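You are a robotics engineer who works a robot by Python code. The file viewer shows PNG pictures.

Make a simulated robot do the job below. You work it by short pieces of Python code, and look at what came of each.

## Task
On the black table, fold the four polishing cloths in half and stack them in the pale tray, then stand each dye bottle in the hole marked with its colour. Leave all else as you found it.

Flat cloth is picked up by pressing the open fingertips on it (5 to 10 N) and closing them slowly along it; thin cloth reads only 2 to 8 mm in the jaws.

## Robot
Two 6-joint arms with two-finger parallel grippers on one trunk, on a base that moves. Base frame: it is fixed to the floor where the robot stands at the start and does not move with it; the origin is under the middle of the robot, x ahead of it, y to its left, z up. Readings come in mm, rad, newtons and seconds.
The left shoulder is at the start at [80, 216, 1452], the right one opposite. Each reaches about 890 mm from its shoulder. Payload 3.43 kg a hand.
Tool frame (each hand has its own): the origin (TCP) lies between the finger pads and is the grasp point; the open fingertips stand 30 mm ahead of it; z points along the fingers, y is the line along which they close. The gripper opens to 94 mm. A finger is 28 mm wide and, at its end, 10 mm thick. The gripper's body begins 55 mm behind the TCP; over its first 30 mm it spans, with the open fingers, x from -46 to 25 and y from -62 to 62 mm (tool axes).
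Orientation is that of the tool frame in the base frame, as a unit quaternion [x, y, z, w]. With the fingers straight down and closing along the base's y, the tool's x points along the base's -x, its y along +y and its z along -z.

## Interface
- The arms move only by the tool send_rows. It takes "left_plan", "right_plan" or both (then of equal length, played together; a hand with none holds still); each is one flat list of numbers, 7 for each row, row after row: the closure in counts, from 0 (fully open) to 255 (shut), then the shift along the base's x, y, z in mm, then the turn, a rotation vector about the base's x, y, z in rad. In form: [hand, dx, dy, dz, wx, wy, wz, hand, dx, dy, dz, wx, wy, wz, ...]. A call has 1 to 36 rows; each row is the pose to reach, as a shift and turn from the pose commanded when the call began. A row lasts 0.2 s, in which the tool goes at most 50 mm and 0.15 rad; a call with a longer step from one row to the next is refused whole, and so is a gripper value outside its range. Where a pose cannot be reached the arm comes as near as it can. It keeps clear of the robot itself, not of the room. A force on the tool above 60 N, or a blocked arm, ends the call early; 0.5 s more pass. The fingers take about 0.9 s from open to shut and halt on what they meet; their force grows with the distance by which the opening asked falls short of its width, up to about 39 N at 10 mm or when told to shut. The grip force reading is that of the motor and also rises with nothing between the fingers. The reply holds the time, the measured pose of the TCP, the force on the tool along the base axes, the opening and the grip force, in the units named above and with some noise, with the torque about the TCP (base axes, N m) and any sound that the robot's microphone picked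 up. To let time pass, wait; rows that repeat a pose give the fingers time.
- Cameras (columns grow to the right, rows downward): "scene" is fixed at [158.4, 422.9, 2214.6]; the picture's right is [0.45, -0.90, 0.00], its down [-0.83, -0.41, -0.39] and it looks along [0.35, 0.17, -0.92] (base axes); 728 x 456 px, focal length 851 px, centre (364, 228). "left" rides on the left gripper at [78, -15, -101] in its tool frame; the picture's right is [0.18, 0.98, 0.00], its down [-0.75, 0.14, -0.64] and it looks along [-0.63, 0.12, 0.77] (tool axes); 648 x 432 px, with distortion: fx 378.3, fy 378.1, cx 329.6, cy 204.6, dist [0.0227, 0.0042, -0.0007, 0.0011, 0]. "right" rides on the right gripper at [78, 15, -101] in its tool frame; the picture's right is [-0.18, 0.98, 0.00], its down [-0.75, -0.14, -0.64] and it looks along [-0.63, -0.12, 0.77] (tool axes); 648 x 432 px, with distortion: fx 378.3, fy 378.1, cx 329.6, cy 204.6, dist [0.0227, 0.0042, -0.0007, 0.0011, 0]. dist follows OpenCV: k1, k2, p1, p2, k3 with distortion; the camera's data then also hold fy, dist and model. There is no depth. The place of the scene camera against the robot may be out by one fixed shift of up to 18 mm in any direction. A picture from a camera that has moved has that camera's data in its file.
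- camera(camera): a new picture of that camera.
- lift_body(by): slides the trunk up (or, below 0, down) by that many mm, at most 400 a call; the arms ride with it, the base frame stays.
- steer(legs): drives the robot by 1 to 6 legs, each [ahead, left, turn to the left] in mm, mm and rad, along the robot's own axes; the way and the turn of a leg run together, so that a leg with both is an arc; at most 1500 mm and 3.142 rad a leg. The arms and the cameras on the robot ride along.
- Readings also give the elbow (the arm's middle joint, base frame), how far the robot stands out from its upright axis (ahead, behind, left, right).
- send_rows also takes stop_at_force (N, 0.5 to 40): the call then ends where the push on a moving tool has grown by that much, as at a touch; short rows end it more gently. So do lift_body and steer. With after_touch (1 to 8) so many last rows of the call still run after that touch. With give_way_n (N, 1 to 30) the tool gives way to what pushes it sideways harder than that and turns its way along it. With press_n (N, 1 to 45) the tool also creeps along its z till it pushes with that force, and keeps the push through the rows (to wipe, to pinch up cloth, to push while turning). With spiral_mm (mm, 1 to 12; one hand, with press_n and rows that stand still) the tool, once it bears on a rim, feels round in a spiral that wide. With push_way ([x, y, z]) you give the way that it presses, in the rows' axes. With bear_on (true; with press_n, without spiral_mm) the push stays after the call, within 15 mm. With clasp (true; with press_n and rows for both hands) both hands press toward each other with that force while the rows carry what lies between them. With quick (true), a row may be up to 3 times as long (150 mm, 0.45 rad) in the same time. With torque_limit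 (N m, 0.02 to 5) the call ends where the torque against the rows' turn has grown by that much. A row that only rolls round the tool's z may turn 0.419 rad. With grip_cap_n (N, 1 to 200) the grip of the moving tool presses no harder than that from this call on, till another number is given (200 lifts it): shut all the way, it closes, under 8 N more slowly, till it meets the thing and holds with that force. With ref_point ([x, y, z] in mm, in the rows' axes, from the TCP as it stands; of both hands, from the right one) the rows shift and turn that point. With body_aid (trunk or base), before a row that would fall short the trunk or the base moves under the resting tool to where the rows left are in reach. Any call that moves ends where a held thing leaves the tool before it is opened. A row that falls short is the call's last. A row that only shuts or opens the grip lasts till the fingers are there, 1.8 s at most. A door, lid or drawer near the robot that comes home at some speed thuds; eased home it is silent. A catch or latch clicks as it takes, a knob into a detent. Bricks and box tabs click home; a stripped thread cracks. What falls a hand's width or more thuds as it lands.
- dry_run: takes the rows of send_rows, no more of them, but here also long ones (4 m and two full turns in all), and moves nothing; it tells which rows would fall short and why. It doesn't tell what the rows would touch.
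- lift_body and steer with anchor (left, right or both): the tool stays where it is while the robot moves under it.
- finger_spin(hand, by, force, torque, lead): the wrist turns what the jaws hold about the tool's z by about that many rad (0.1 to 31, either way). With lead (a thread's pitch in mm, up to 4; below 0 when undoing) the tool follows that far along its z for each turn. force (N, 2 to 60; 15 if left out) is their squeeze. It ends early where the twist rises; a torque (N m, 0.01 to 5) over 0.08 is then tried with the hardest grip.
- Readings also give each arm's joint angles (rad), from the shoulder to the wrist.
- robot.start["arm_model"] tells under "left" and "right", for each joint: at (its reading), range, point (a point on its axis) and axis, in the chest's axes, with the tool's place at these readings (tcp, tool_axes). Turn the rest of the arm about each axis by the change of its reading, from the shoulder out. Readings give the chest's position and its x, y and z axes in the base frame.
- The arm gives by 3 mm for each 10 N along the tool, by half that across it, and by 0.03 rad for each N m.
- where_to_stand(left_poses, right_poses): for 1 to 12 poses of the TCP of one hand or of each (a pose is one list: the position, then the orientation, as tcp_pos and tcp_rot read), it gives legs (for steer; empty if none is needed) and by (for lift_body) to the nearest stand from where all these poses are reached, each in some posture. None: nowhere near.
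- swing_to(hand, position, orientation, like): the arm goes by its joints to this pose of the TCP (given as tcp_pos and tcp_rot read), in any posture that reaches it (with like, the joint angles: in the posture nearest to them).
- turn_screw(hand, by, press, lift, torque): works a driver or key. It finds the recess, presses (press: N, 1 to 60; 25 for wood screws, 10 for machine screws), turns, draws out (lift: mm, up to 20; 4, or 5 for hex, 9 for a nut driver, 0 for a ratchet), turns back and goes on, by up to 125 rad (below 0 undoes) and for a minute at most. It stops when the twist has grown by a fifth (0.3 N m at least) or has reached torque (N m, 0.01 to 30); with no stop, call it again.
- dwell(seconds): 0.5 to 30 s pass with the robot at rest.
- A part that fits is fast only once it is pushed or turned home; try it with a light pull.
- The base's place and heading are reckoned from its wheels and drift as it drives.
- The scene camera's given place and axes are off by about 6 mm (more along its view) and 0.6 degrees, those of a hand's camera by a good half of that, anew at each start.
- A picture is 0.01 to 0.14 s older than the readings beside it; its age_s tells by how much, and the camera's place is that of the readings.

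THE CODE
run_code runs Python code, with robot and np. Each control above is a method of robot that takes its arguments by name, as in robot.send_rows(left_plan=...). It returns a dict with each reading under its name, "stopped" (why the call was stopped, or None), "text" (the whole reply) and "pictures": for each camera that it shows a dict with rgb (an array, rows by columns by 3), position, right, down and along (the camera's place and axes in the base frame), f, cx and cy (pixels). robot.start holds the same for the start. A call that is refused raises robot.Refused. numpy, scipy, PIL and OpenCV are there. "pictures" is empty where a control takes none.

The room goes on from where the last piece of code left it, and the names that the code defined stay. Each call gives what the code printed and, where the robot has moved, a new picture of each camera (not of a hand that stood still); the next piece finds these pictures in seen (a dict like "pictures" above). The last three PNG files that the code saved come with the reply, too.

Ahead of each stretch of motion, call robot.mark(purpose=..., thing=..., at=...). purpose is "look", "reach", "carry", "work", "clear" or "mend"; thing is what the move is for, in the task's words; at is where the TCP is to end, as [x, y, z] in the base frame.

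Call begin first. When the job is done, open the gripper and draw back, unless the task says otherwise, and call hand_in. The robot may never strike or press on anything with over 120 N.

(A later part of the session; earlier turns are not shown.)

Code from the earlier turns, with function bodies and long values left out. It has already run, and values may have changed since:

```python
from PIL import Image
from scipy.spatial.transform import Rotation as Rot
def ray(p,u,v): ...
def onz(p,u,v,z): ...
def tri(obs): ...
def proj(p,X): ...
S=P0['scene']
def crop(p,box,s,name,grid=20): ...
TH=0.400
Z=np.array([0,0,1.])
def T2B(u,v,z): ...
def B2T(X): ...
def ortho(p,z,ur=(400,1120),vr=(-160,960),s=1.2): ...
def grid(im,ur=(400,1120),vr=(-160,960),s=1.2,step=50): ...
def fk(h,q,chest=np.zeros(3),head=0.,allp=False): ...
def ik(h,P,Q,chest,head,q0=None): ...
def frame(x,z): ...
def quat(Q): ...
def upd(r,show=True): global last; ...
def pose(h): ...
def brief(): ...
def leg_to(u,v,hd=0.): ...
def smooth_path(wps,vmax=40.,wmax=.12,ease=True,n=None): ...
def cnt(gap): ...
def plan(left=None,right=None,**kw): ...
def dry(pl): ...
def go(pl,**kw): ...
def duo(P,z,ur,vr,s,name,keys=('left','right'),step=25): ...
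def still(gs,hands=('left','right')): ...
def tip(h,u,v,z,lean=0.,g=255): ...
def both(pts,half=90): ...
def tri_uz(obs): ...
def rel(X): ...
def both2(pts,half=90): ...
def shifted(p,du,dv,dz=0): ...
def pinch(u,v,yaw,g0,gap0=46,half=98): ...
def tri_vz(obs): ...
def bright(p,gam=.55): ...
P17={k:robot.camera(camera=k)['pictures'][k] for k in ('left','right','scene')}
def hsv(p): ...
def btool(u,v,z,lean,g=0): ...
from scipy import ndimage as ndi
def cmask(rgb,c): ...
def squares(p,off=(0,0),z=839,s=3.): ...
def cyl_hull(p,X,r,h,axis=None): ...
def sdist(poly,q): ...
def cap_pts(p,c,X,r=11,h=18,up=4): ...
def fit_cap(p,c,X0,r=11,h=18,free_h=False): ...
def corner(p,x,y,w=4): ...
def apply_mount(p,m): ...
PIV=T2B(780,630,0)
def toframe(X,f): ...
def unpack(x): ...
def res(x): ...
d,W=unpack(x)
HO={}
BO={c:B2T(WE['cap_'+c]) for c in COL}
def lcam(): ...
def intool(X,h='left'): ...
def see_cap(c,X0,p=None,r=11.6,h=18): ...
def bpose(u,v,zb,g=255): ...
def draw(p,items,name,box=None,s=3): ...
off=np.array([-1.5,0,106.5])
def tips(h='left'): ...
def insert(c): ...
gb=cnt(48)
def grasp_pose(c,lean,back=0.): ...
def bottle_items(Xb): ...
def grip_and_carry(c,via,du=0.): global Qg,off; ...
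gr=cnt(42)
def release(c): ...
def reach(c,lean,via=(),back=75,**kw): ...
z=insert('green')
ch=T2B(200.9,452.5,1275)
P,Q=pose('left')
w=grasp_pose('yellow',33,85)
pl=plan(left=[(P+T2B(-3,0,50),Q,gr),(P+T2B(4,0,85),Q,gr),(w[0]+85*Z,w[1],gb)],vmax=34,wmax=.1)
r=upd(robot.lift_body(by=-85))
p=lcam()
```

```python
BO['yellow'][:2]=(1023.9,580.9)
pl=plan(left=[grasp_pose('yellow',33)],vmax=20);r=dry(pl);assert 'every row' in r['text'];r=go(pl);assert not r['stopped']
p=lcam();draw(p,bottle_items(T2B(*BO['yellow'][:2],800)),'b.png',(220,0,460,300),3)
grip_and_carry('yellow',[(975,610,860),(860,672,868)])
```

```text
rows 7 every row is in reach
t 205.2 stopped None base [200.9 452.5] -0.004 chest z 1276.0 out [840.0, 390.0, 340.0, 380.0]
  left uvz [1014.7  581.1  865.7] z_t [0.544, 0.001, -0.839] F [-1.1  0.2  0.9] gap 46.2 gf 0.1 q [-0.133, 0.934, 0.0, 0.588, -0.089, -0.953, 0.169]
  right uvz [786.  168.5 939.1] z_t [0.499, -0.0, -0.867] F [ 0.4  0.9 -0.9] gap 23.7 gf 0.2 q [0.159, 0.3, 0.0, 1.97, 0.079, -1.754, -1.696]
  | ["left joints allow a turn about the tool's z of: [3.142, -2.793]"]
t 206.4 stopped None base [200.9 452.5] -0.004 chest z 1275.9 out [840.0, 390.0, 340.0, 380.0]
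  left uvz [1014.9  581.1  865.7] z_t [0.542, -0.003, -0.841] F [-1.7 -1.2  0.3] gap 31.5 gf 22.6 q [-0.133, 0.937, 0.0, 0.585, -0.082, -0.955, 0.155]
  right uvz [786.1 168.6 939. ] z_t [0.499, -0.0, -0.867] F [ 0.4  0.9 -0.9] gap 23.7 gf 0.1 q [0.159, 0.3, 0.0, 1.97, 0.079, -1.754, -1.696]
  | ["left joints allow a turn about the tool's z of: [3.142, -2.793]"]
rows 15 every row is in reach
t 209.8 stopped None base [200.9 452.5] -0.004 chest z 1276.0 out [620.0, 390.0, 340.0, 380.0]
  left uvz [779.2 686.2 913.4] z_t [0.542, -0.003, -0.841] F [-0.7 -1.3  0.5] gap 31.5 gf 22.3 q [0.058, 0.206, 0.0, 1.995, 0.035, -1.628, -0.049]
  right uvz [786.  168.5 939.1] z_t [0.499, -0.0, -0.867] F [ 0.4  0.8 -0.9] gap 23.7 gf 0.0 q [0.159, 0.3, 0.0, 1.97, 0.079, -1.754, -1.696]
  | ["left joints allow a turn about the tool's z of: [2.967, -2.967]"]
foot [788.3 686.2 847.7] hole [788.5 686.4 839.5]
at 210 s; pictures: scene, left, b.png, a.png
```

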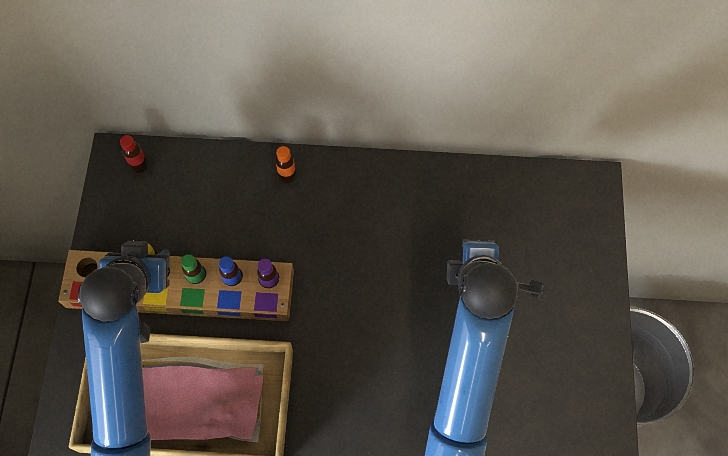

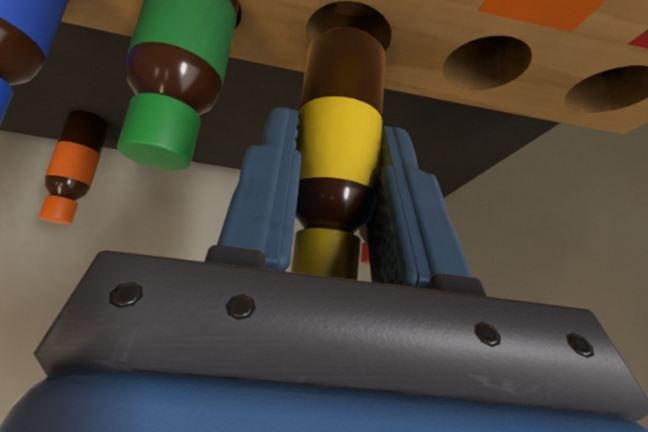

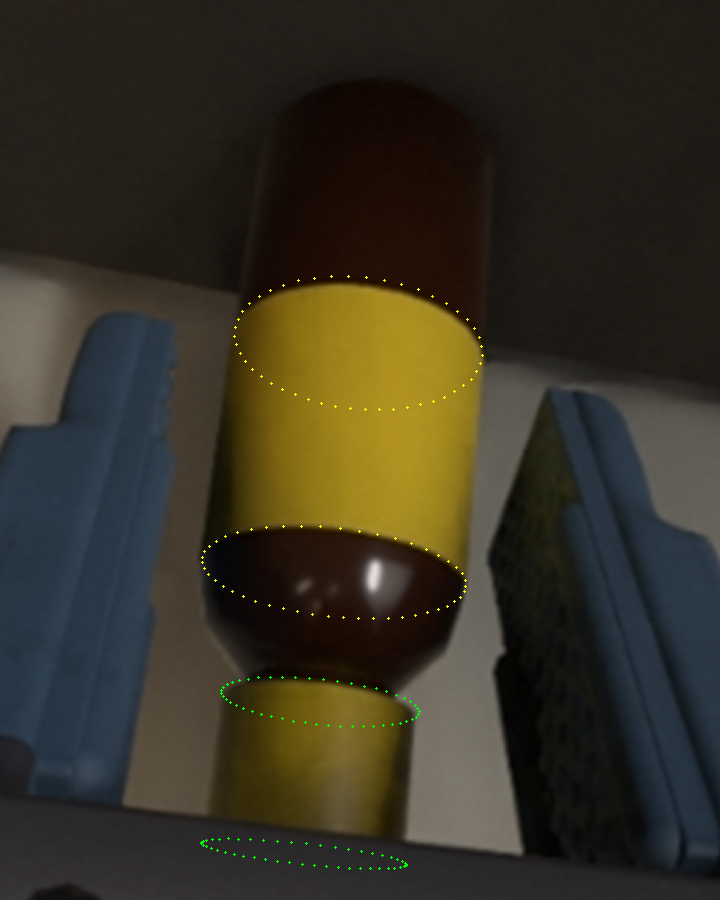

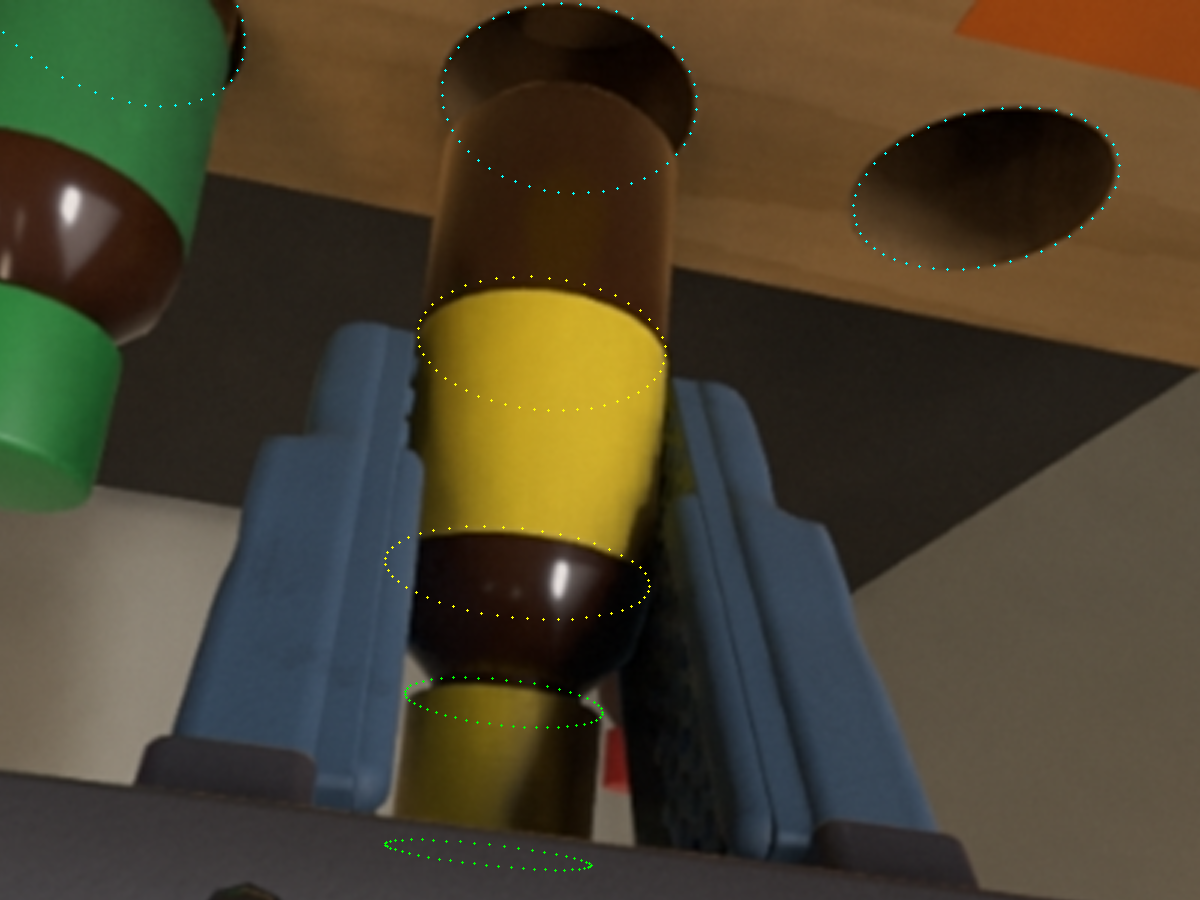

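```python
off[0]-=.3
z=insert('yellow');assert z<815
release('yellow')
reach('orange',33,via=[btool(870,600,945,33,gb)],back=80)
```

```text
t 212.6 stopped stopped in row 10 (left hand): the force on the tool changed by as much as was asked; the commanded pose now lies on the row's line, as far along as the tool got base [200.8 452.5] -0.004 chest z 1275.9 out [620.0, 390.0, 340.0, 380.0]
  left uvz [779.5 686.2 877.3] z_t [0.546, -0.002, -0.838] F [-1.9 -2.2  2. ] gap 31.5 gf 23.0 q [0.058, 0.161, 0.0, 1.929, 0.035, -1.513, -0.054]
  right uvz [785.7 168.4 939. ] z_t [0.499, -0.0, -0.867] F [ 0.7  0.6 -0.7] gap 23.7 gf 0.0 q [0.159, 0.3, 0.0, 1.97, 0.079, -1.754, -1.696]
  | ["left joints allow a turn about the tool's z of: [2.967, -2.967]", "stopped in row 10 (left hand): the force on the tool changed by as much as was asked; the commanded pose now lies on the row's line, as far along as the tool got"]
foot z 811.5999999999999
t 213.1 stopped None base [200.8 452.5] -0.004 chest z 1275.9 out [620.0, 390.0, 340.0, 380.0]
  left uvz [779.6 686.2 876.8] z_t [0.544, -0.002, -0.839] F [-1.7 -2.2  1.5] gap 42.3 gf 0.1 q [0.056, 0.161, 0.0, 1.929, 0.033, -1.511, -0.054]
  right uvz [786.  168.5 939.1] z_t [0.499, -0.0, -0.867] F [ 0.7  0.7 -0.7] gap 23.7 gf 0.1 q [0.159, 0.3, 0.0, 1.97, 0.079, -1.754, -1.696]
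  | ["left joints allow a turn about the tool's z of: [2.967, -2.967]"]
rows 16 every row is in reach
t 216.7 stopped None base [200.9 452.5] -0.004 chest z 1276.0 out [810.0, 390.0, 340.0, 380.0]
  left uvz [985.3 486.9 867.4] z_t [0.544, -0.001, -0.839] F [-1.3 -2.3  1.8] gap 47.4 gf 0.0 q [-0.291, 0.874, 0.0, 0.71, -0.183, -1.037, 0.342]
  right uvz [785.9 168.4 939. ] z_t [0.499, -0.0, -0.867] F [ 0.8  0.6 -0.8] gap 23.7 gf 0.0 q [0.159, 0.3, 0.0, 1.97, 0.079, -1.754, -1.696]
  | ["left joints allow a turn about the tool's z of: [3.316, -2.618]"]
at 217 s; pictures: scene, left, a.png
```

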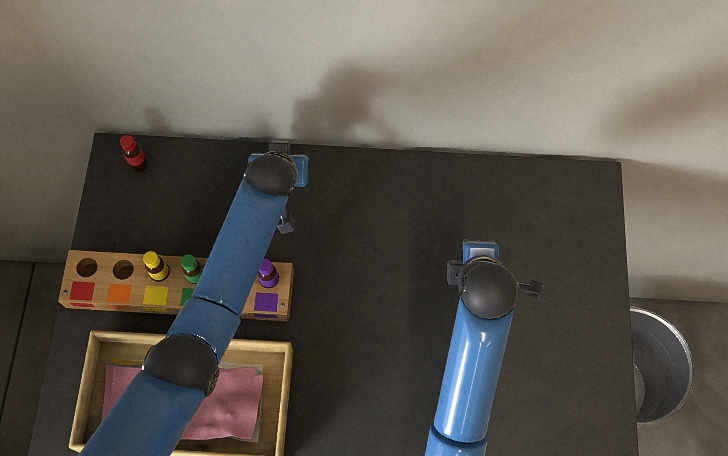

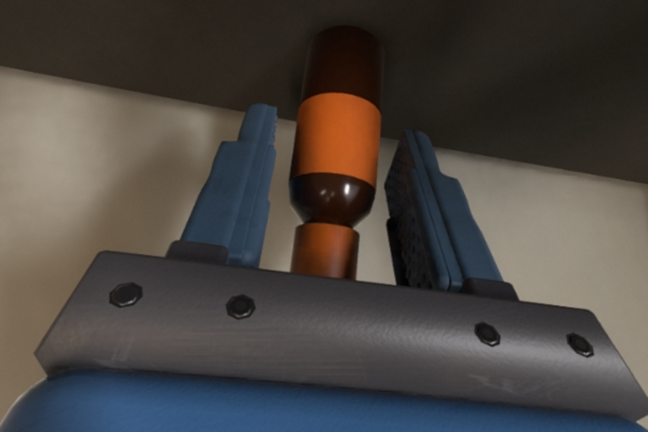

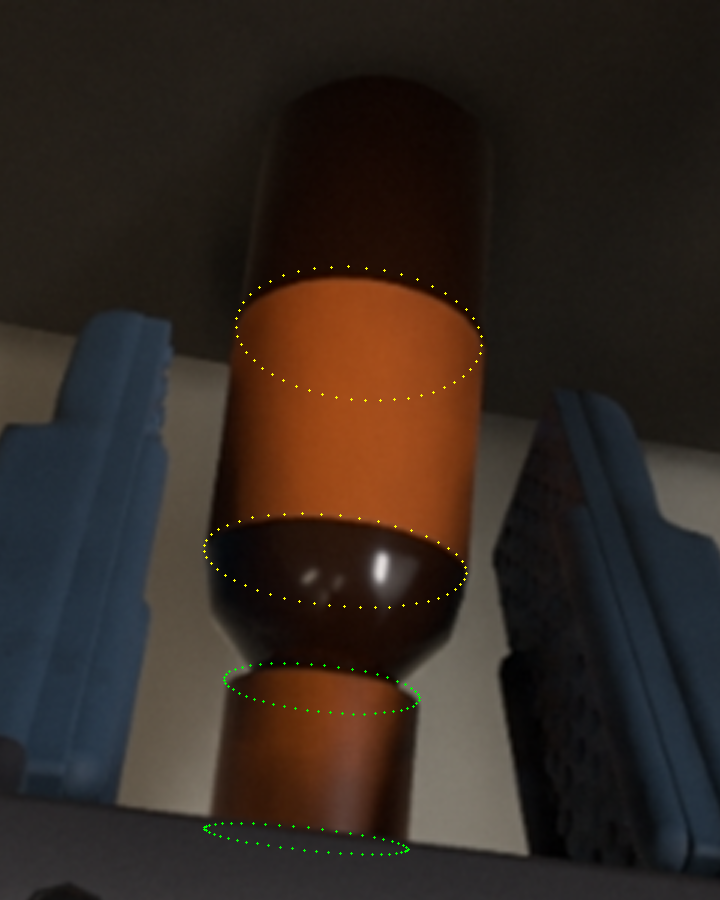

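```python
grip_and_carry('orange',[(968,525,862),(885,685,872),(835,740,868)],du=.5)
z=insert('orange')
```

```text
t 217.9 stopped None base [200.8 452.4] -0.004 chest z 1276.0 out [810.0, 390.0, 340.0, 380.0]
  left uvz [985.4 487.  867.6] z_t [0.544, -0.001, -0.839] F [-0.9 -2.   1.6] gap 30.9 gf 22.3 q [-0.29, 0.876, 0.0, 0.71, -0.183, -1.037, 0.34]
  right uvz [785.9 168.3 939.1] z_t [0.499, -0.0, -0.867] F [ 0.9  0.5 -0.7] gap 23.7 gf 0.1 q [0.159, 0.3, 0.0, 1.97, 0.079, -1.754, -1.696]
  | ["left joints allow a turn about the tool's z of: [3.316, -2.618]"]
rows 19 every row is in reach
t 222.1 stopped None base [200.9 452.5] -0.004 chest z 1276.0 out [620.0, 390.0, 350.0, 380.0]
  left uvz [780.  748.7 915. ] z_t [0.544, -0.001, -0.839] F [ 0.3 -1.3  0.8] gap 30.9 gf 23.2 q [0.213, 0.227, 0.0, 1.969, 0.115, -1.628, -0.173]
  right uvz [786.1 168.5 939. ] z_t [0.499, -0.0, -0.867] F [ 0.6  0.2 -0.1] gap 23.7 gf 0.0 q [0.159, 0.3, 0.0, 1.97, 0.079, -1.754, -1.696]
  | ["left joints allow a turn about the tool's z of: [2.793, -3.142]"]
foot [790.3 748.7 847.4] hole [790.  748.6 839.5]
t 224.7 stopped stopped in row 10 (left hand): the force on the tool changed by as much as was asked; the commanded pose now lies on the row's line, as far along as the tool got base [200.9 452.5] -0.004 chest z 1276.0 out [620.0, 390.0, 350.0, 380.0]
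  left uvz [780.  748.8 879.4] z_t [0.546, 0.001, -0.838] F [-1.3 -1.8  1.3] gap 30.9 gf 22.1 q [0.213, 0.183, 0.0, 1.904, 0.115, -1.52, -0.185]
  right uvz [785.9 168.6 939. ] z_t [0.499, -0.0, -0.867] F [ 0.3  0.4 -1.2] gap 23.7 gf 0.0 q [0.159, 0.3, 0.0, 1.97, 0.079, -1.754, -1.696]
  | ["left joints allow a turn about the tool's z of: [2.793, -3.142]", "stopped in row 10 (left hand): the force on the tool changed by as much as was asked; the commanded pose now lies on the row's line, as far along as the tool got"]
foot z 811.8
at 225 s; pictures: scene, left, a.png
```

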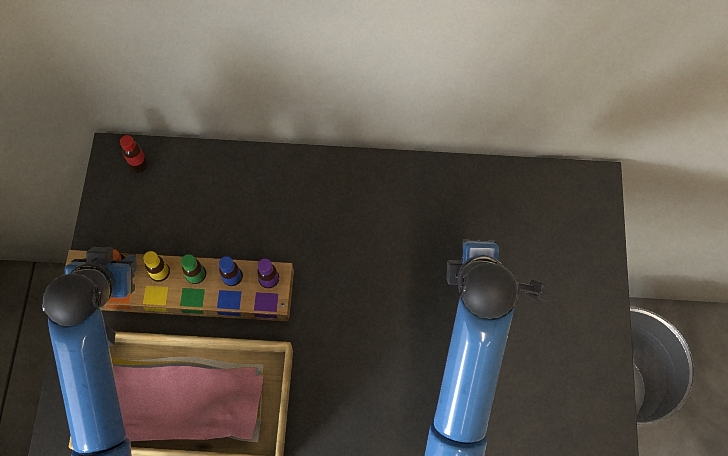

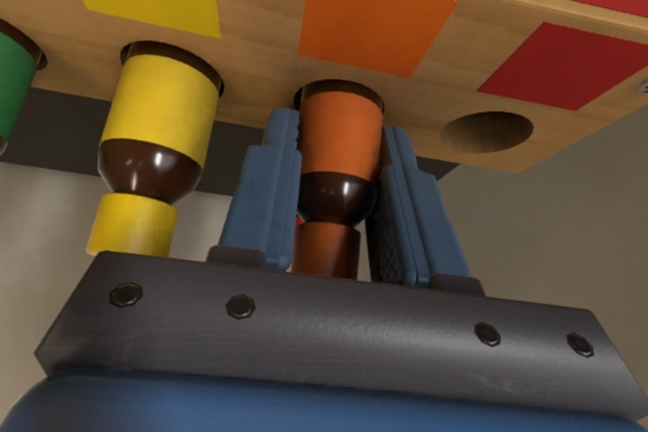

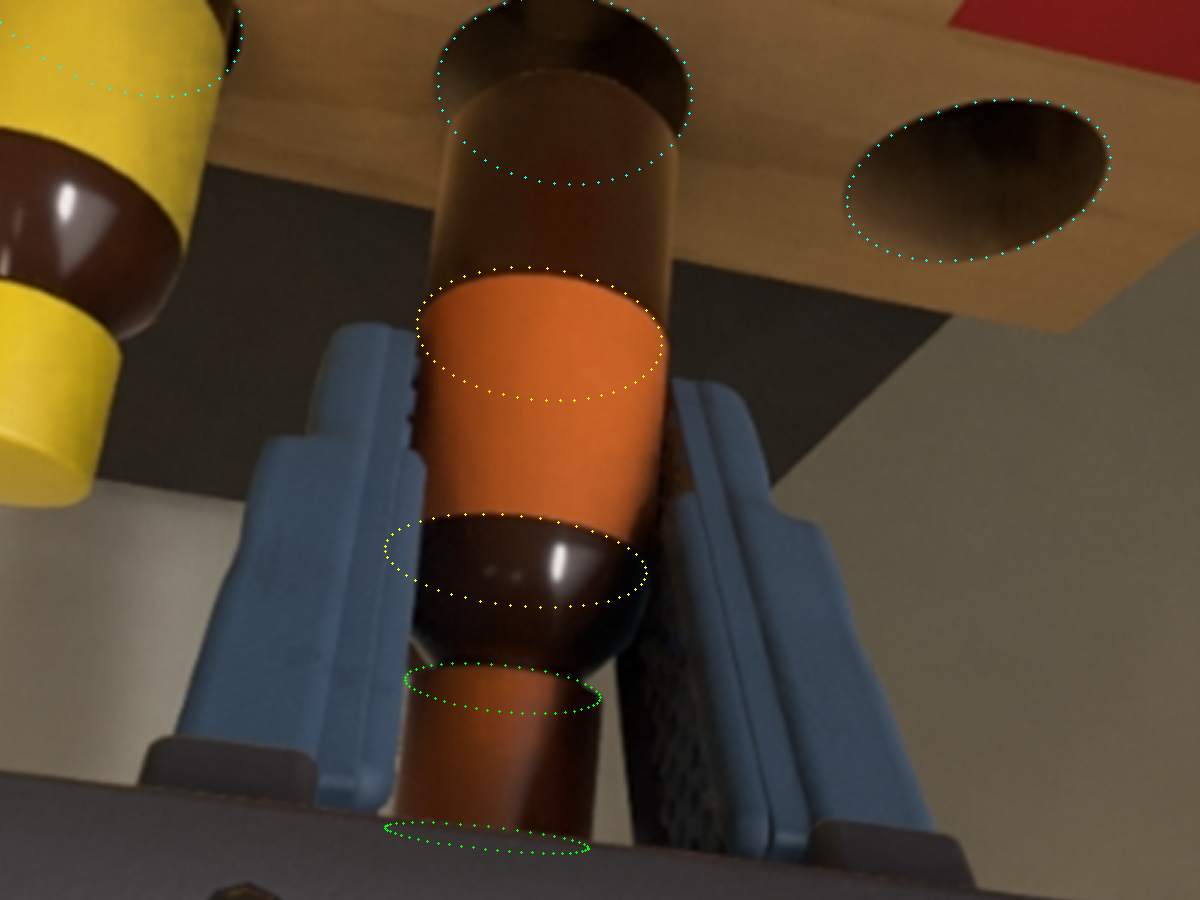

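```python
release('orange')
reach('red',33,via=[btool(880,754,945,33,gb)],back=80)
```

```text
t 225.2 stopped None base [200.7 452.4] -0.004 chest z 1275.9 out [620.0, 390.0, 350.0, 380.0]
  left uvz [780.  748.7 878.9] z_t [0.544, 0.001, -0.839] F [-1.7 -1.9  0.7] gap 42.0 gf 0.1 q [0.213, 0.183, 0.0, 1.902, 0.115, -1.52, -0.185]
  right uvz [786.  168.5 939. ] z_t [0.499, -0.0, -0.867] F [ 0.4  0.4 -1.3] gap 23.7 gf 0.0 q [0.159, 0.3, 0.0, 1.97, 0.079, -1.754, -1.696]
  | ["left joints allow a turn about the tool's z of: [2.793, -3.142]"]
rows 13 every row is in reach
t 228.3 stopped None base [200.8 452.5] -0.004 chest z 1276.0 out [820.0, 390.0, 360.0, 380.0]
  left uvz [996.8 758.9 867.7] z_t [0.548, 0.0, -0.837] F [-1.  -0.4  0.3] gap 48.0 gf 0.0 q [0.154, 0.831, 0.0, 0.794, 0.094, -1.052, -0.176]
  right uvz [785.8 168.5 939.1] z_t [0.499, -0.0, -0.867] F [ 0.4  0.1 -1.4] gap 23.7 gf 0.0 q [0.159, 0.3, 0.0, 1.97, 0.079, -1.754, -1.696]
  | ["left joints allow a turn about the tool's z of: [2.793, -3.142]"]
at 228 s; pictures: scene, left, a.png
```

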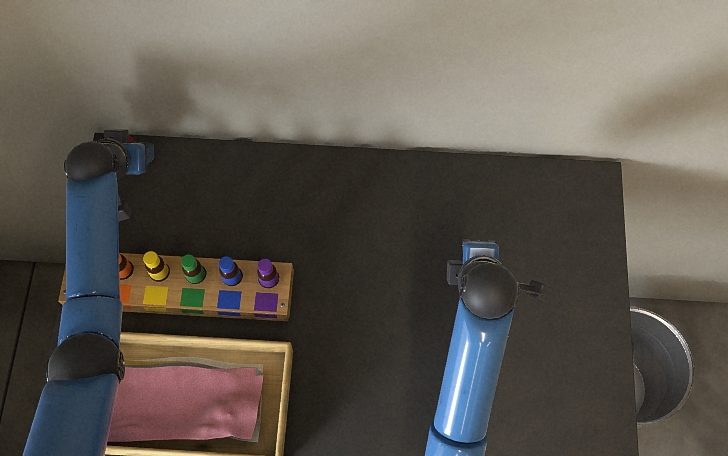

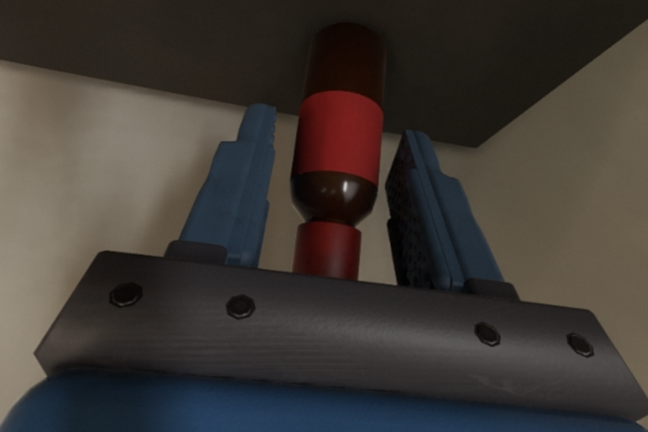

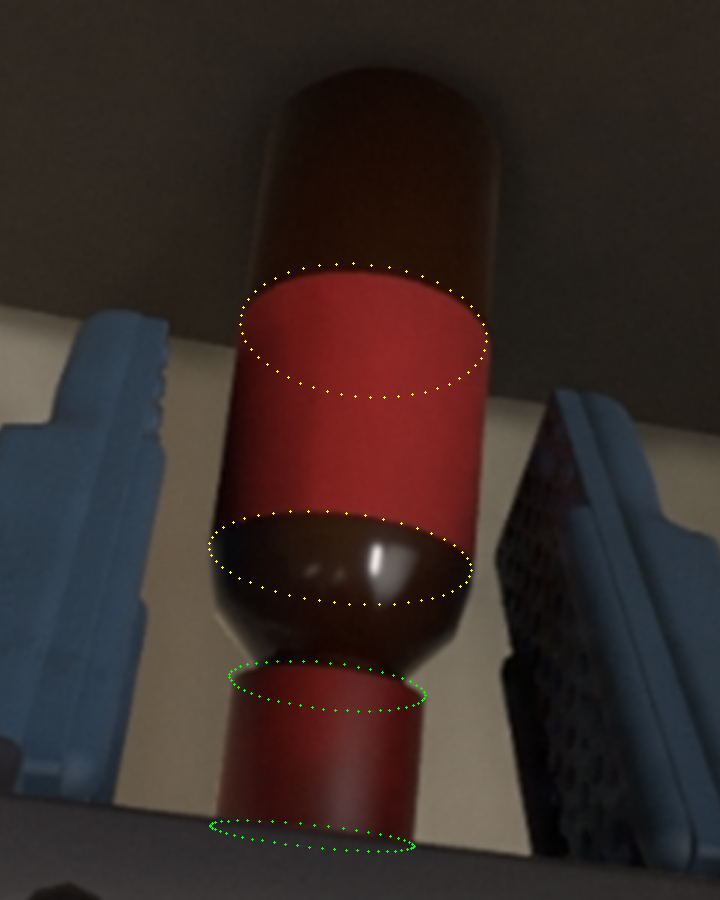

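```python
grip_and_carry('red',[(972,772,862),(860,805,870)],du=.4)
z=insert('red')
```

```text
t 229.5 stopped None base [200.9 452.5] -0.004 chest z 1276.0 out [820.0, 390.0, 360.0, 380.0]
  left uvz [997.1 758.9 867.7] z_t [0.548, 0.003, -0.836] F [-1.  -1.2  1.4] gap 30.9 gf 22.7 q [0.154, 0.833, 0.0, 0.792, 0.096, -1.051, -0.176]
  right uvz [786.  168.5 939.1] z_t [0.499, -0.0, -0.867] F [ 0.4  0.3 -1.4] gap 23.7 gf 0.1 q [0.159, 0.3, 0.0, 1.97, 0.079, -1.754, -1.696]
  | ["left joints allow a turn about the tool's z of: [2.793, -3.142]"]
rows 14 every row is in reach
t 232.8 stopped None base [200.9 452.5] -0.004 chest z 1276.0 out [620.0, 390.0, 410.0, 380.0]
  left uvz [781.8 811.2 915.1] z_t [0.548, 0.002, -0.836] F [-1.3 -0.8 -0.4] gap 30.9 gf 22.4 q [0.36, 0.272, 0.0, 1.902, 0.192, -1.623, -0.295]
  right uvz [786.1 168.6 939. ] z_t [0.499, -0.0, -0.867] F [-0.6  0.9 -1.7] gap 23.7 gf 0.0 q [0.159, 0.3, 0.0, 1.97, 0.079, -1.754, -1.696]
  | ["left joints allow a turn about the tool's z of: [2.618, -3.142]"]
foot [791.7 811.2 847.4] hole [791.6 810.9 839.5]
t 235.3 stopped stopped in row 10 (left hand): the force on the tool changed by as much as was asked; the commanded pose now lies on the row's line, as far along as the tool got base [200.9 452.5] -0.004 chest z 1275.9 out [620.0, 390.0, 410.0, 380.0]
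  left uvz [782.2 810.9 879.7] z_t [0.548, 0.0, -0.837] F [-0.6 -0.7  0.8] gap 30.9 gf 22.9 q [0.358, 0.232, 0.0, 1.838, 0.192, -1.52, -0.314]
  right uvz [786.1 168.7 938.9] z_t [0.499, -0.0, -0.867] F [-0.2  0.6 -1.6] gap 23.7 gf 0.0 q [0.159, 0.3, 0.0, 1.97, 0.079, -1.754, -1.696]
  | ["left joints allow a turn about the tool's z of: [2.618, -3.316]", "stopped in row 10 (left hand): the force on the tool changed by as much as was asked; the commanded pose now lies on the row's line, as far along as the tool got"]
foot z 812.0
at 235 s; pictures: scene, left, a.png
```

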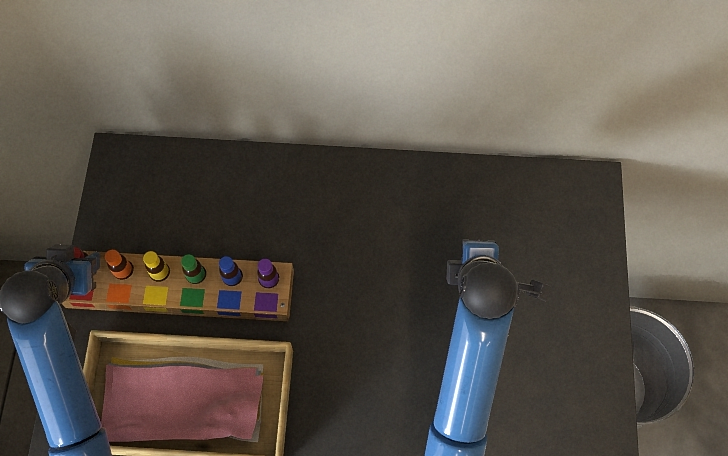

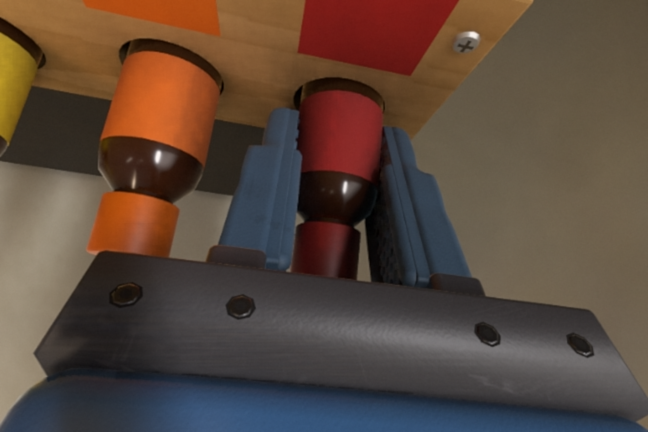

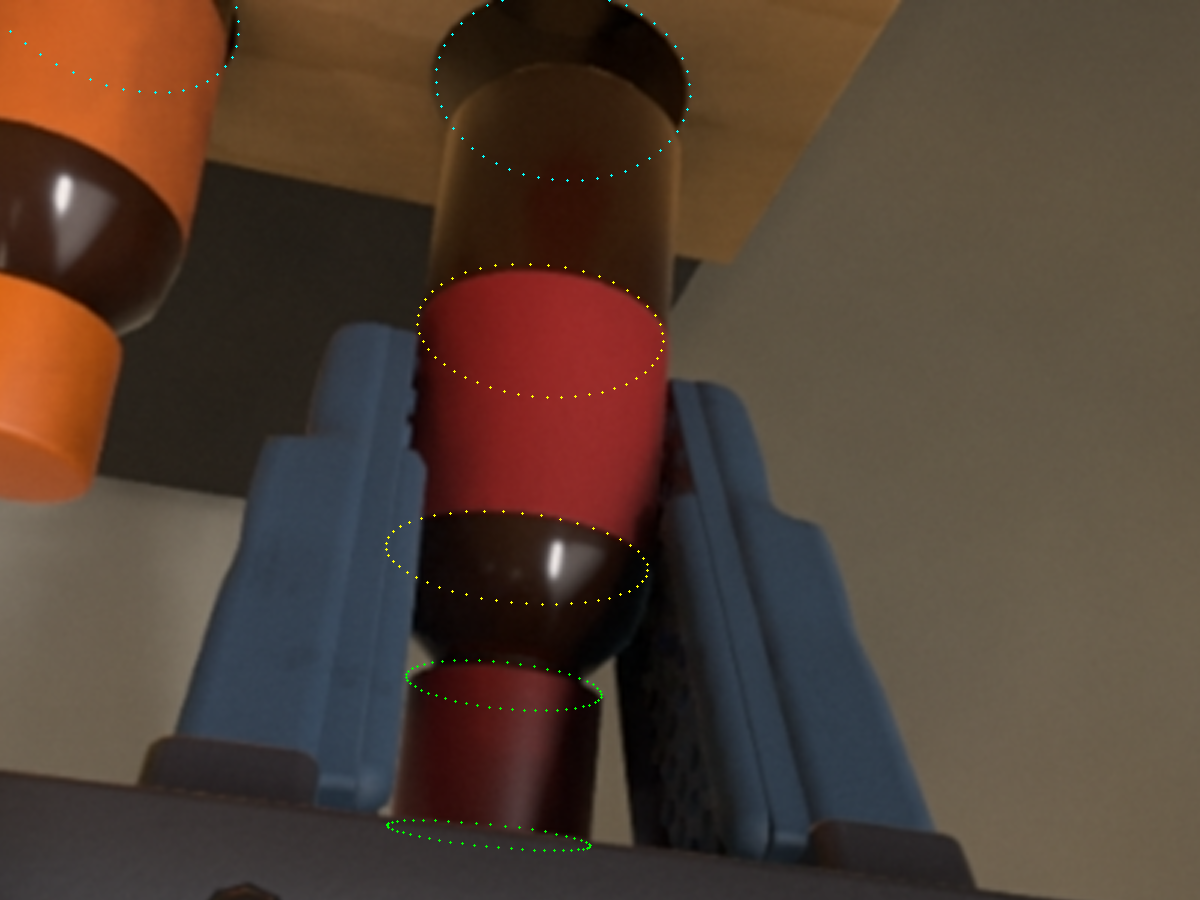

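```python
release('red')
P,Q=pose('left');Pr,Qr=pose('right')
robot.mark(purpose='clear',thing='dye bottles and tray',at=(P+T2B(-125,0,260)).tolist())
pl=plan(left=[(P+T2B(-6,0,45),Q,gr),(P+T2B(-14,0,75),Q,gr),(P+T2B(-25,0,105),Q,0)],right=[(Pr+T2B(-10,0,10),Qr,130),(Pr+T2B(-17,0,20),Qr,60),(Pr+T2B(-25,0,30),Qr,0)],vmax=22)
r=dry(pl);assert 'every row' in r['text'];r=go(pl)
r=upd(robot.lift_body(by=160))
r=upd(robot.steer(legs=[leg_to(100,450,-.004)]))
Pf={k:robot.camera(camera=k)['pictures'][k] for k in ('scene','left')}
crop(Pf['scene'],(40,220,320,456),4,'a.png',20)
Image.fromarray((np.abs(Pf['scene']['rgb'].astype(int)-S['rgb']).clip(0,85)*3).astype(np.uint8)).save('b.png')
```

```text
t 236.1 stopped None base [200.8 452.5] -0.004 chest z 1276.0 out [620.0, 390.0, 410.0, 380.0]
  left uvz [782.3 810.9 879.5] z_t [0.548, 0.0, -0.837] F [-0.7 -1.   1.6] gap 42.0 gf 0.1 q [0.358, 0.234, 0.0, 1.836, 0.192, -1.518, -0.314]
  right uvz [786.  168.5 939.1] z_t [0.499, -0.0, -0.867] F [ 0.1  1.2 -1.8] gap 23.7 gf 0.0 q [0.159, 0.3, 0.0, 1.97, 0.079, -1.754, -1.696]
  | ["left joints allow a turn about the tool's z of: [2.618, -3.316]"]
rows 7 every row is in reach
t 237.9 stopped None base [200.8 452.5] -0.004 chest z 1275.9 out [630.0, 390.0, 420.0, 380.0]
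  left uvz [756.8 811.  984.8] z_t [0.548, 0.002, -0.836] F [-2.2  0.   1.1] gap 93.9 gf 0.0 q [0.38, 0.328, 0.0, 2.08, 0.211, -1.854, -0.264]
  right uvz [760.9 168.6 968.9] z_t [0.502, -0.002, -0.865] F [ 0.3  0.4 -3.1] gap 93.9 gf 0.0 q [0.169, 0.293, 0.0, 2.098, 0.086, -1.871, -1.695]
  | ["left joints allow a turn about the tool's z of: [2.618, -3.142]", "right joints allow a turn about the tool's z of: [4.712, -1.222]"]
t 240.5 stopped None base [200.7 452.4] -0.004 chest z 1436.0 out [630.0, 390.0, 420.0, 380.0]
  left uvz [ 757.3  811.1 1143.7] z_t [0.548, 0.002, -0.836] F [-0.3 -1.3  1. ] gap 93.9 gf 0.0 q [0.38, 0.328, 0.0, 2.077, 0.211, -1.85, -0.265]
  right uvz [ 761.1  168.6 1128.2] z_t [0.5, -0.002, -0.866] F [ 0.6  0.2 -1.7] gap 93.9 gf 0.1 q [0.169, 0.293, 0.0, 2.096, 0.086, -1.869, -1.695]
t 242.2 stopped None base [ 98.2 447.3] 0.001 chest z 1436.0 out [620.0, 390.0, 420.0, 380.0]
  left uvz [ 652.4  808.6 1146. ] z_t [0.552, 0.003, -0.834] F [-1.6 -0.9  1.3] gap 93.9 gf 0.1 q [0.38, 0.328, 0.0, 2.079, 0.211, -1.85, -0.265]
  right uvz [ 657.   166.2 1130.5] z_t [0.502, -0.003, -0.865] F [ 0.   1.1 -1.8] gap 93.9 gf 0.1 q [0.169, 0.293, 0.0, 2.098, 0.086, -1.871, -1.695]
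at 242 s; pictures: scene, right, left, a.png, b.png
```

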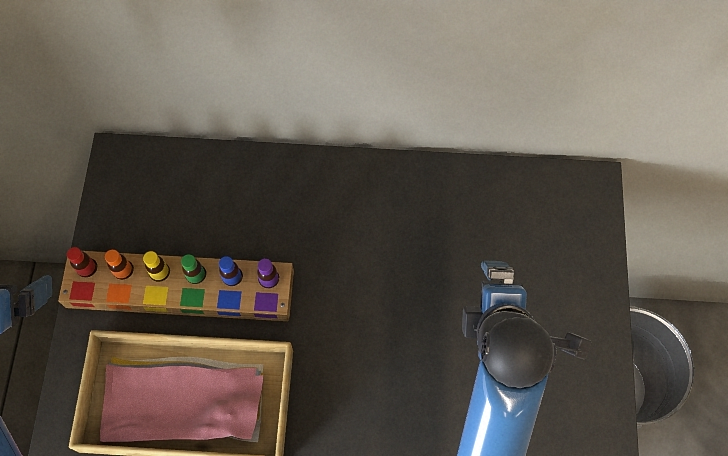

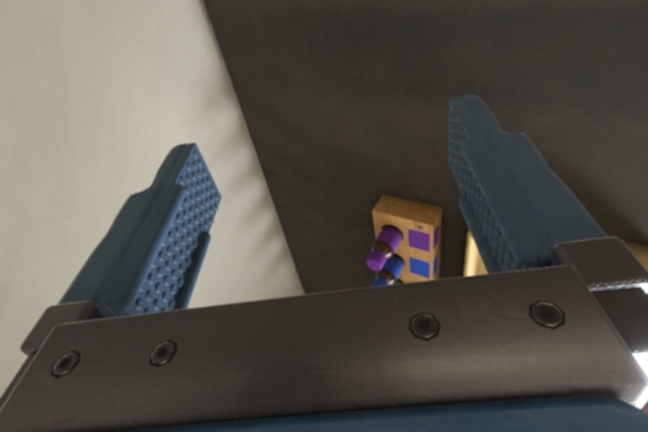

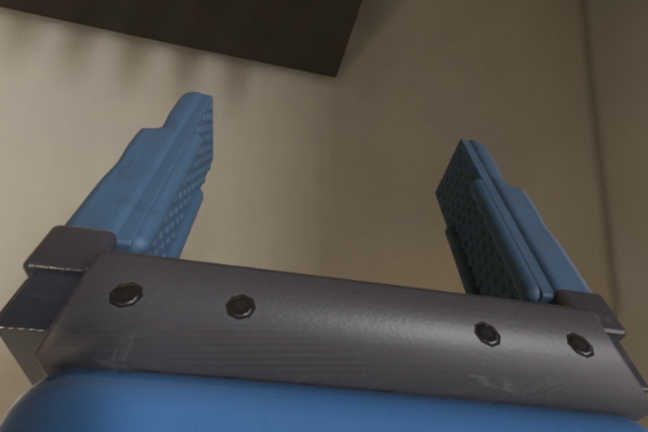

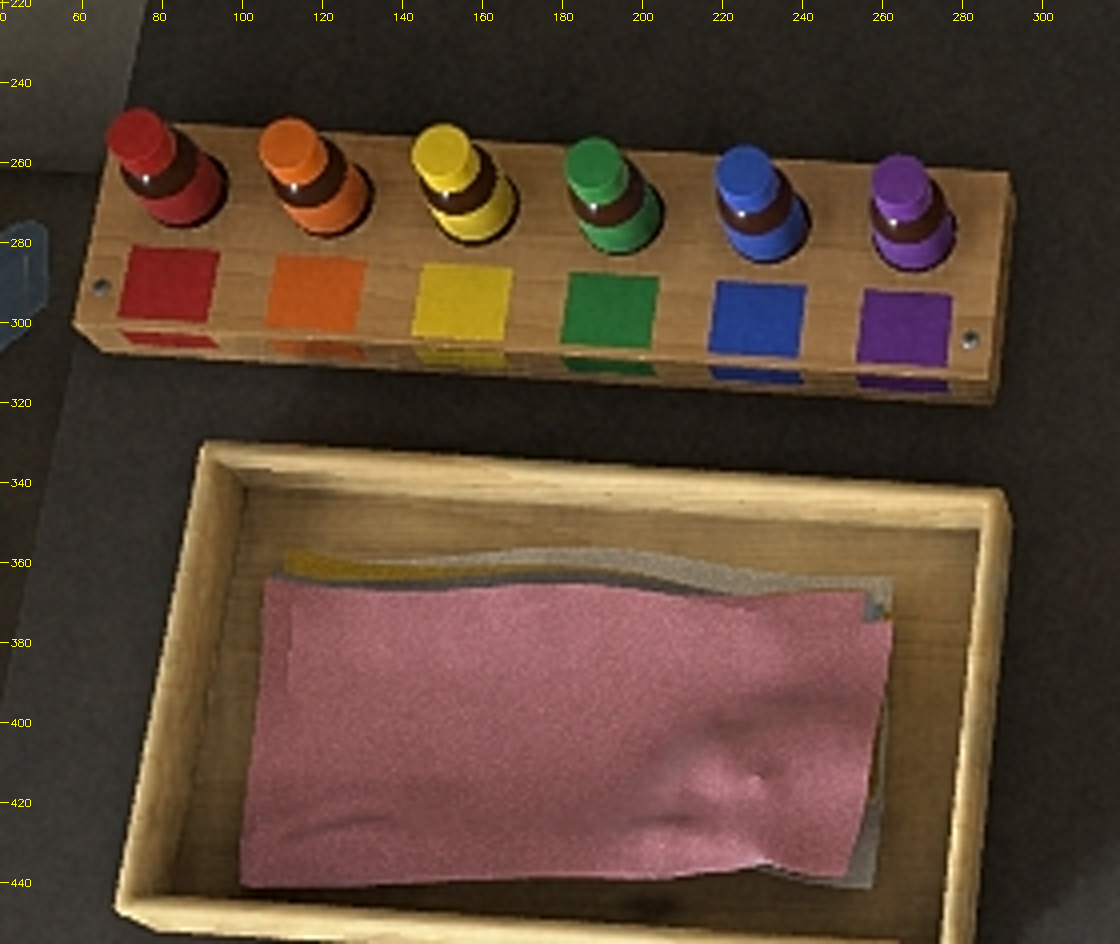

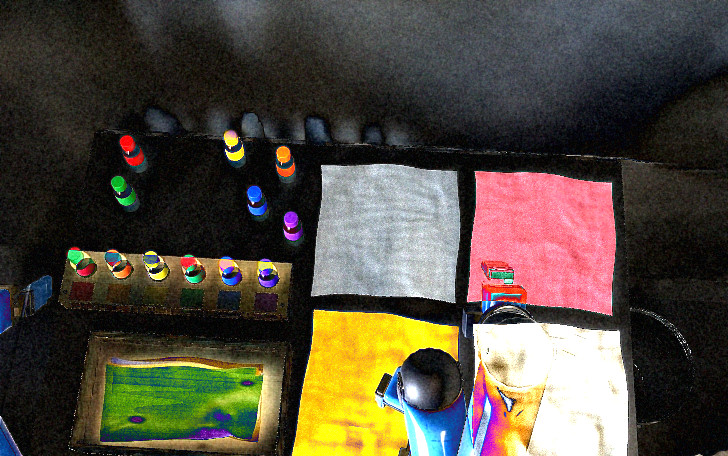

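```python
Sx=shifted(Pf['scene'],4.3,-16.6)
x_,e=tri([(P17['right'],366,1.5),(Sx,251,438)]);print('right crease end',B2T(x_),e)
c4=[B2T(onz(Sx,*p,z)) for p,z in [((105.5,363.5),822),((262,375),824),((251,438),x_[2]),((99.5,440.5),840)]];print(c4)
print('length',np.linalg.norm(c4[0]-c4[1]),np.linalg.norm(c4[2]-c4[3]),'width',np.linalg.norm(c4[0]-c4[3]),np.linalg.norm(c4[1]-c4[2]))
```

```text
right crease end [511.1 498.2 876.9] [0.058459504176358125, 0.05845950417625955]
[array([625.3, 761.1, 822. ]), array([621.7, 499. , 824. ]), array([511.1, 498.2, 876.9]), array([497.8, 742.6, 840. ])]
length 262.1524999690358 247.56901478404714 width 130.0981775802393 122.63344519096711
at 242 s; pictures: none, as the robot has not moved
```

```python
Lc=apply_mount(P17['left'],d['left']);Rc=apply_mount(P17['right'],d['right'])
crop(P17['left'],(280,200,400,300),8,'a.png',10)
crop(P17['right'],(270,220,390,300),8,'b.png',10)
def edge_col(p,x,y0,y1):
    h=p['rgb'][y0:y1,x-1:x+2].astype(float).mean(1);s=(h[:,0]-h[:,1])/(h[:,0]+1)+ (h[:,2]-h[:,1])/(h[:,0]+1)
    g_=np.abs(np.gradient(ndi.gaussian_filter1d(s,.8)));return y0+int(np.argmax(g_))
# right side edge: seen low in the left view, high in the right view
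re=[(x_,edge_col(P17['right'],x_,0,14)) for x_ in range(200,366,10)];print(re)
le=[(x_,edge_col(P17['left'],x_,262,279)) for x_ in range(308,360,10)];print(le)
for z in (830,840,850,860,875):
    print(z,'R',[B2T(onz(Rc,*q,z))[:2].round().tolist() for q in re[6::3]],'L',[B2T(onz(Lc,*q,z))[:2].round().tolist() for q in le[::2]])
```

```text
[(200, 5), (210, 4), (220, 3), (230, 3), (240, 3), (250, 5), (260, 5), (270, 4), (280, 3), (290, 2), (300, 0), (310, 2), (320, 2), (330, 1), (340, 1), (350, 2), (360, 3)]
[(308, 275), (318, 276), (328, 277), (338, 277), (348, 278), (358, 278)]
830 R [[574.0, 498.0], [557.0, 499.0], [541.0, 501.0], [526.0, 503.0]] L [[560.0, 519.0], [580.0, 515.0], [600.0, 512.0]]
840 R [[570.0, 496.0], [554.0, 497.0], [539.0, 499.0], [524.0, 501.0]] L [[556.0, 532.0], [575.0, 528.0], [595.0, 525.0]]
850 R [[566.0, 494.0], [550.0, 495.0], [536.0, 497.0], [522.0, 499.0]] L [[553.0, 545.0], [571.0, 541.0], [589.0, 538.0]]
860 R [[561.0, 492.0], [547.0, 493.0], [533.0, 495.0], [520.0, 497.0]] L [[549.0, 558.0], [566.0, 554.0], [584.0, 551.0]]
875 R [[555.0, 489.0], [541.0, 490.0], [529.0, 492.0], [517.0, 493.0]] L [[544.0, 577.0], [559.0, 574.0], [575.0, 571.0]]
at 242 s; pictures: a.png, b.png
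```

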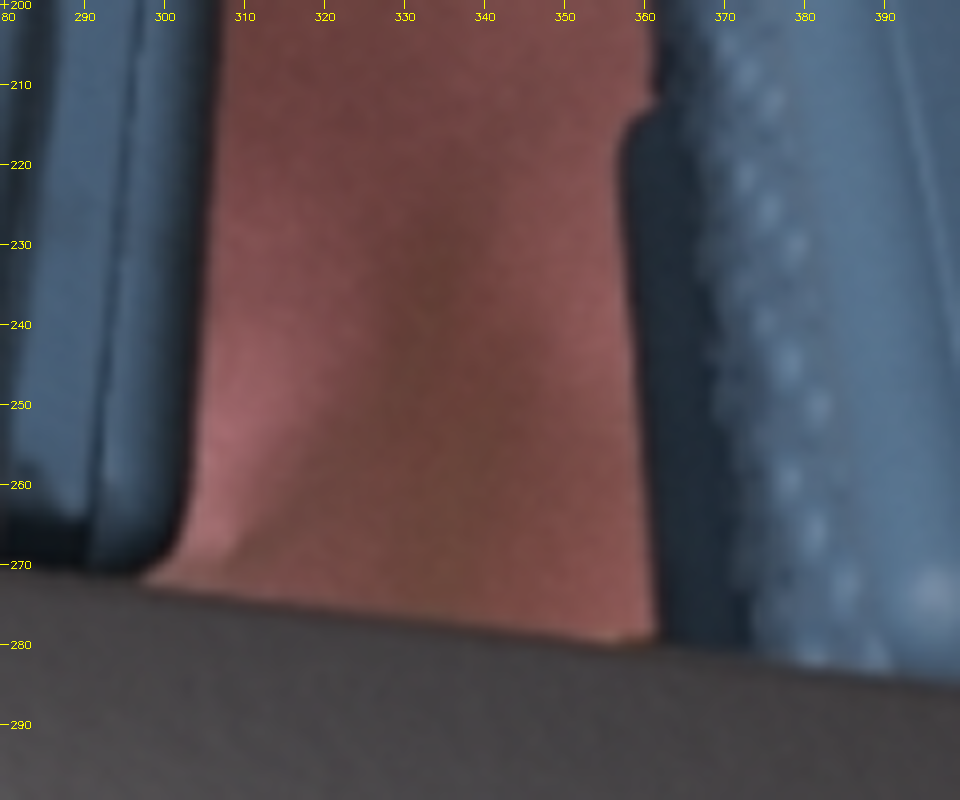

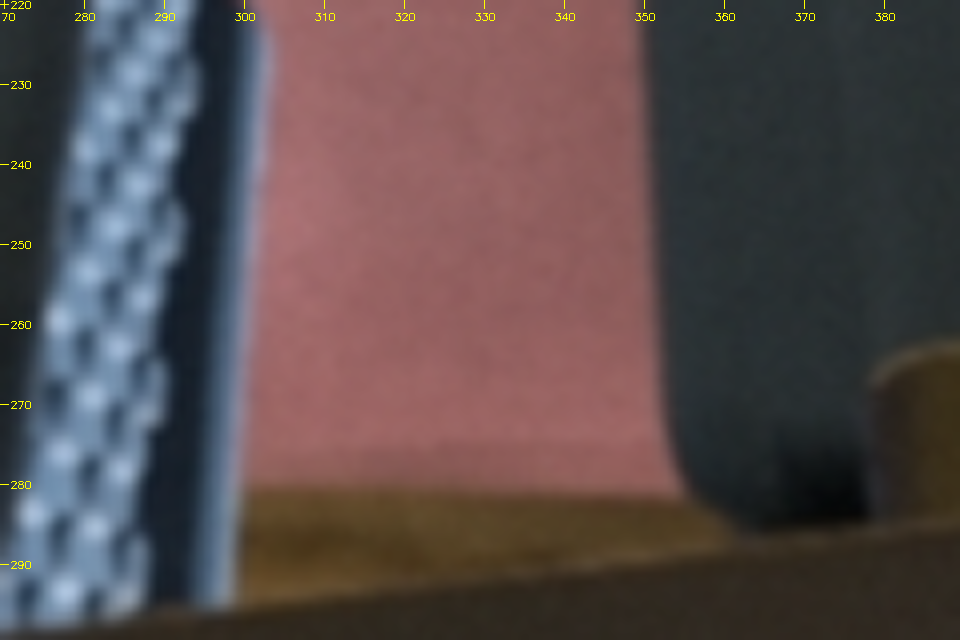

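```python
ScD=apply_mount(Pf['scene'],d['scene'])
def fromS(X):
    f=d['S'];return PIV+Rot.from_euler('z',-f[2]*1e-3).apply(X-T2B(f[0],f[1],0)-PIV)
Rz=Rot.from_euler('z',-d['S'][2]*1e-3)
ScD=dict(ScD,position=fromS(ScD['position']),right=Rz.apply(ScD['right']),down=Rz.apply(ScD['down']),along=Rz.apply(ScD['along']))
for z in (825,835,845,855): print(z,'left edge: right cam',[B2T(onz(Rc,*q,z))[:2].round().tolist() for q in [(302,280),(353,281.5)]],'scene',[B2T(onz(ScD,*q,z))[:2].round().tolist() for q in [(103.5,392),(101,422)]])
x_,e=tri([(Lc,310,250),(Rc,322,110)]);print('bump',B2T(x_),e)
x_,e=tri([(Rc,308,88),(ScD,229,413.5)]);print('dimple',B2T(x_),e)
```

```text
825 left edge: right cam [[612.0, 743.0], [561.0, 741.0]] scene [[585.0, 751.0], [537.0, 748.0]]
835 left edge: right cam [[606.0, 729.0], [557.0, 728.0]] scene [[583.0, 748.0], [535.0, 745.0]]
845 left edge: right cam [[600.0, 716.0], [553.0, 714.0]] scene [[581.0, 745.0], [534.0, 742.0]]
855 left edge: right cam [[594.0, 703.0], [550.0, 701.0]] scene [[579.0, 742.0], [532.0, 738.0]]
bump [553.  559.2 834.5] [1.7294335149140876, 1.7294335149141213]
dimple [555.9 542.4 838. ] [0.3641523697147828, 0.364152369714753]
at 242 s; pictures: none, as the robot has not moved
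```

Request:
hand_in()

```text
Handed in.
```

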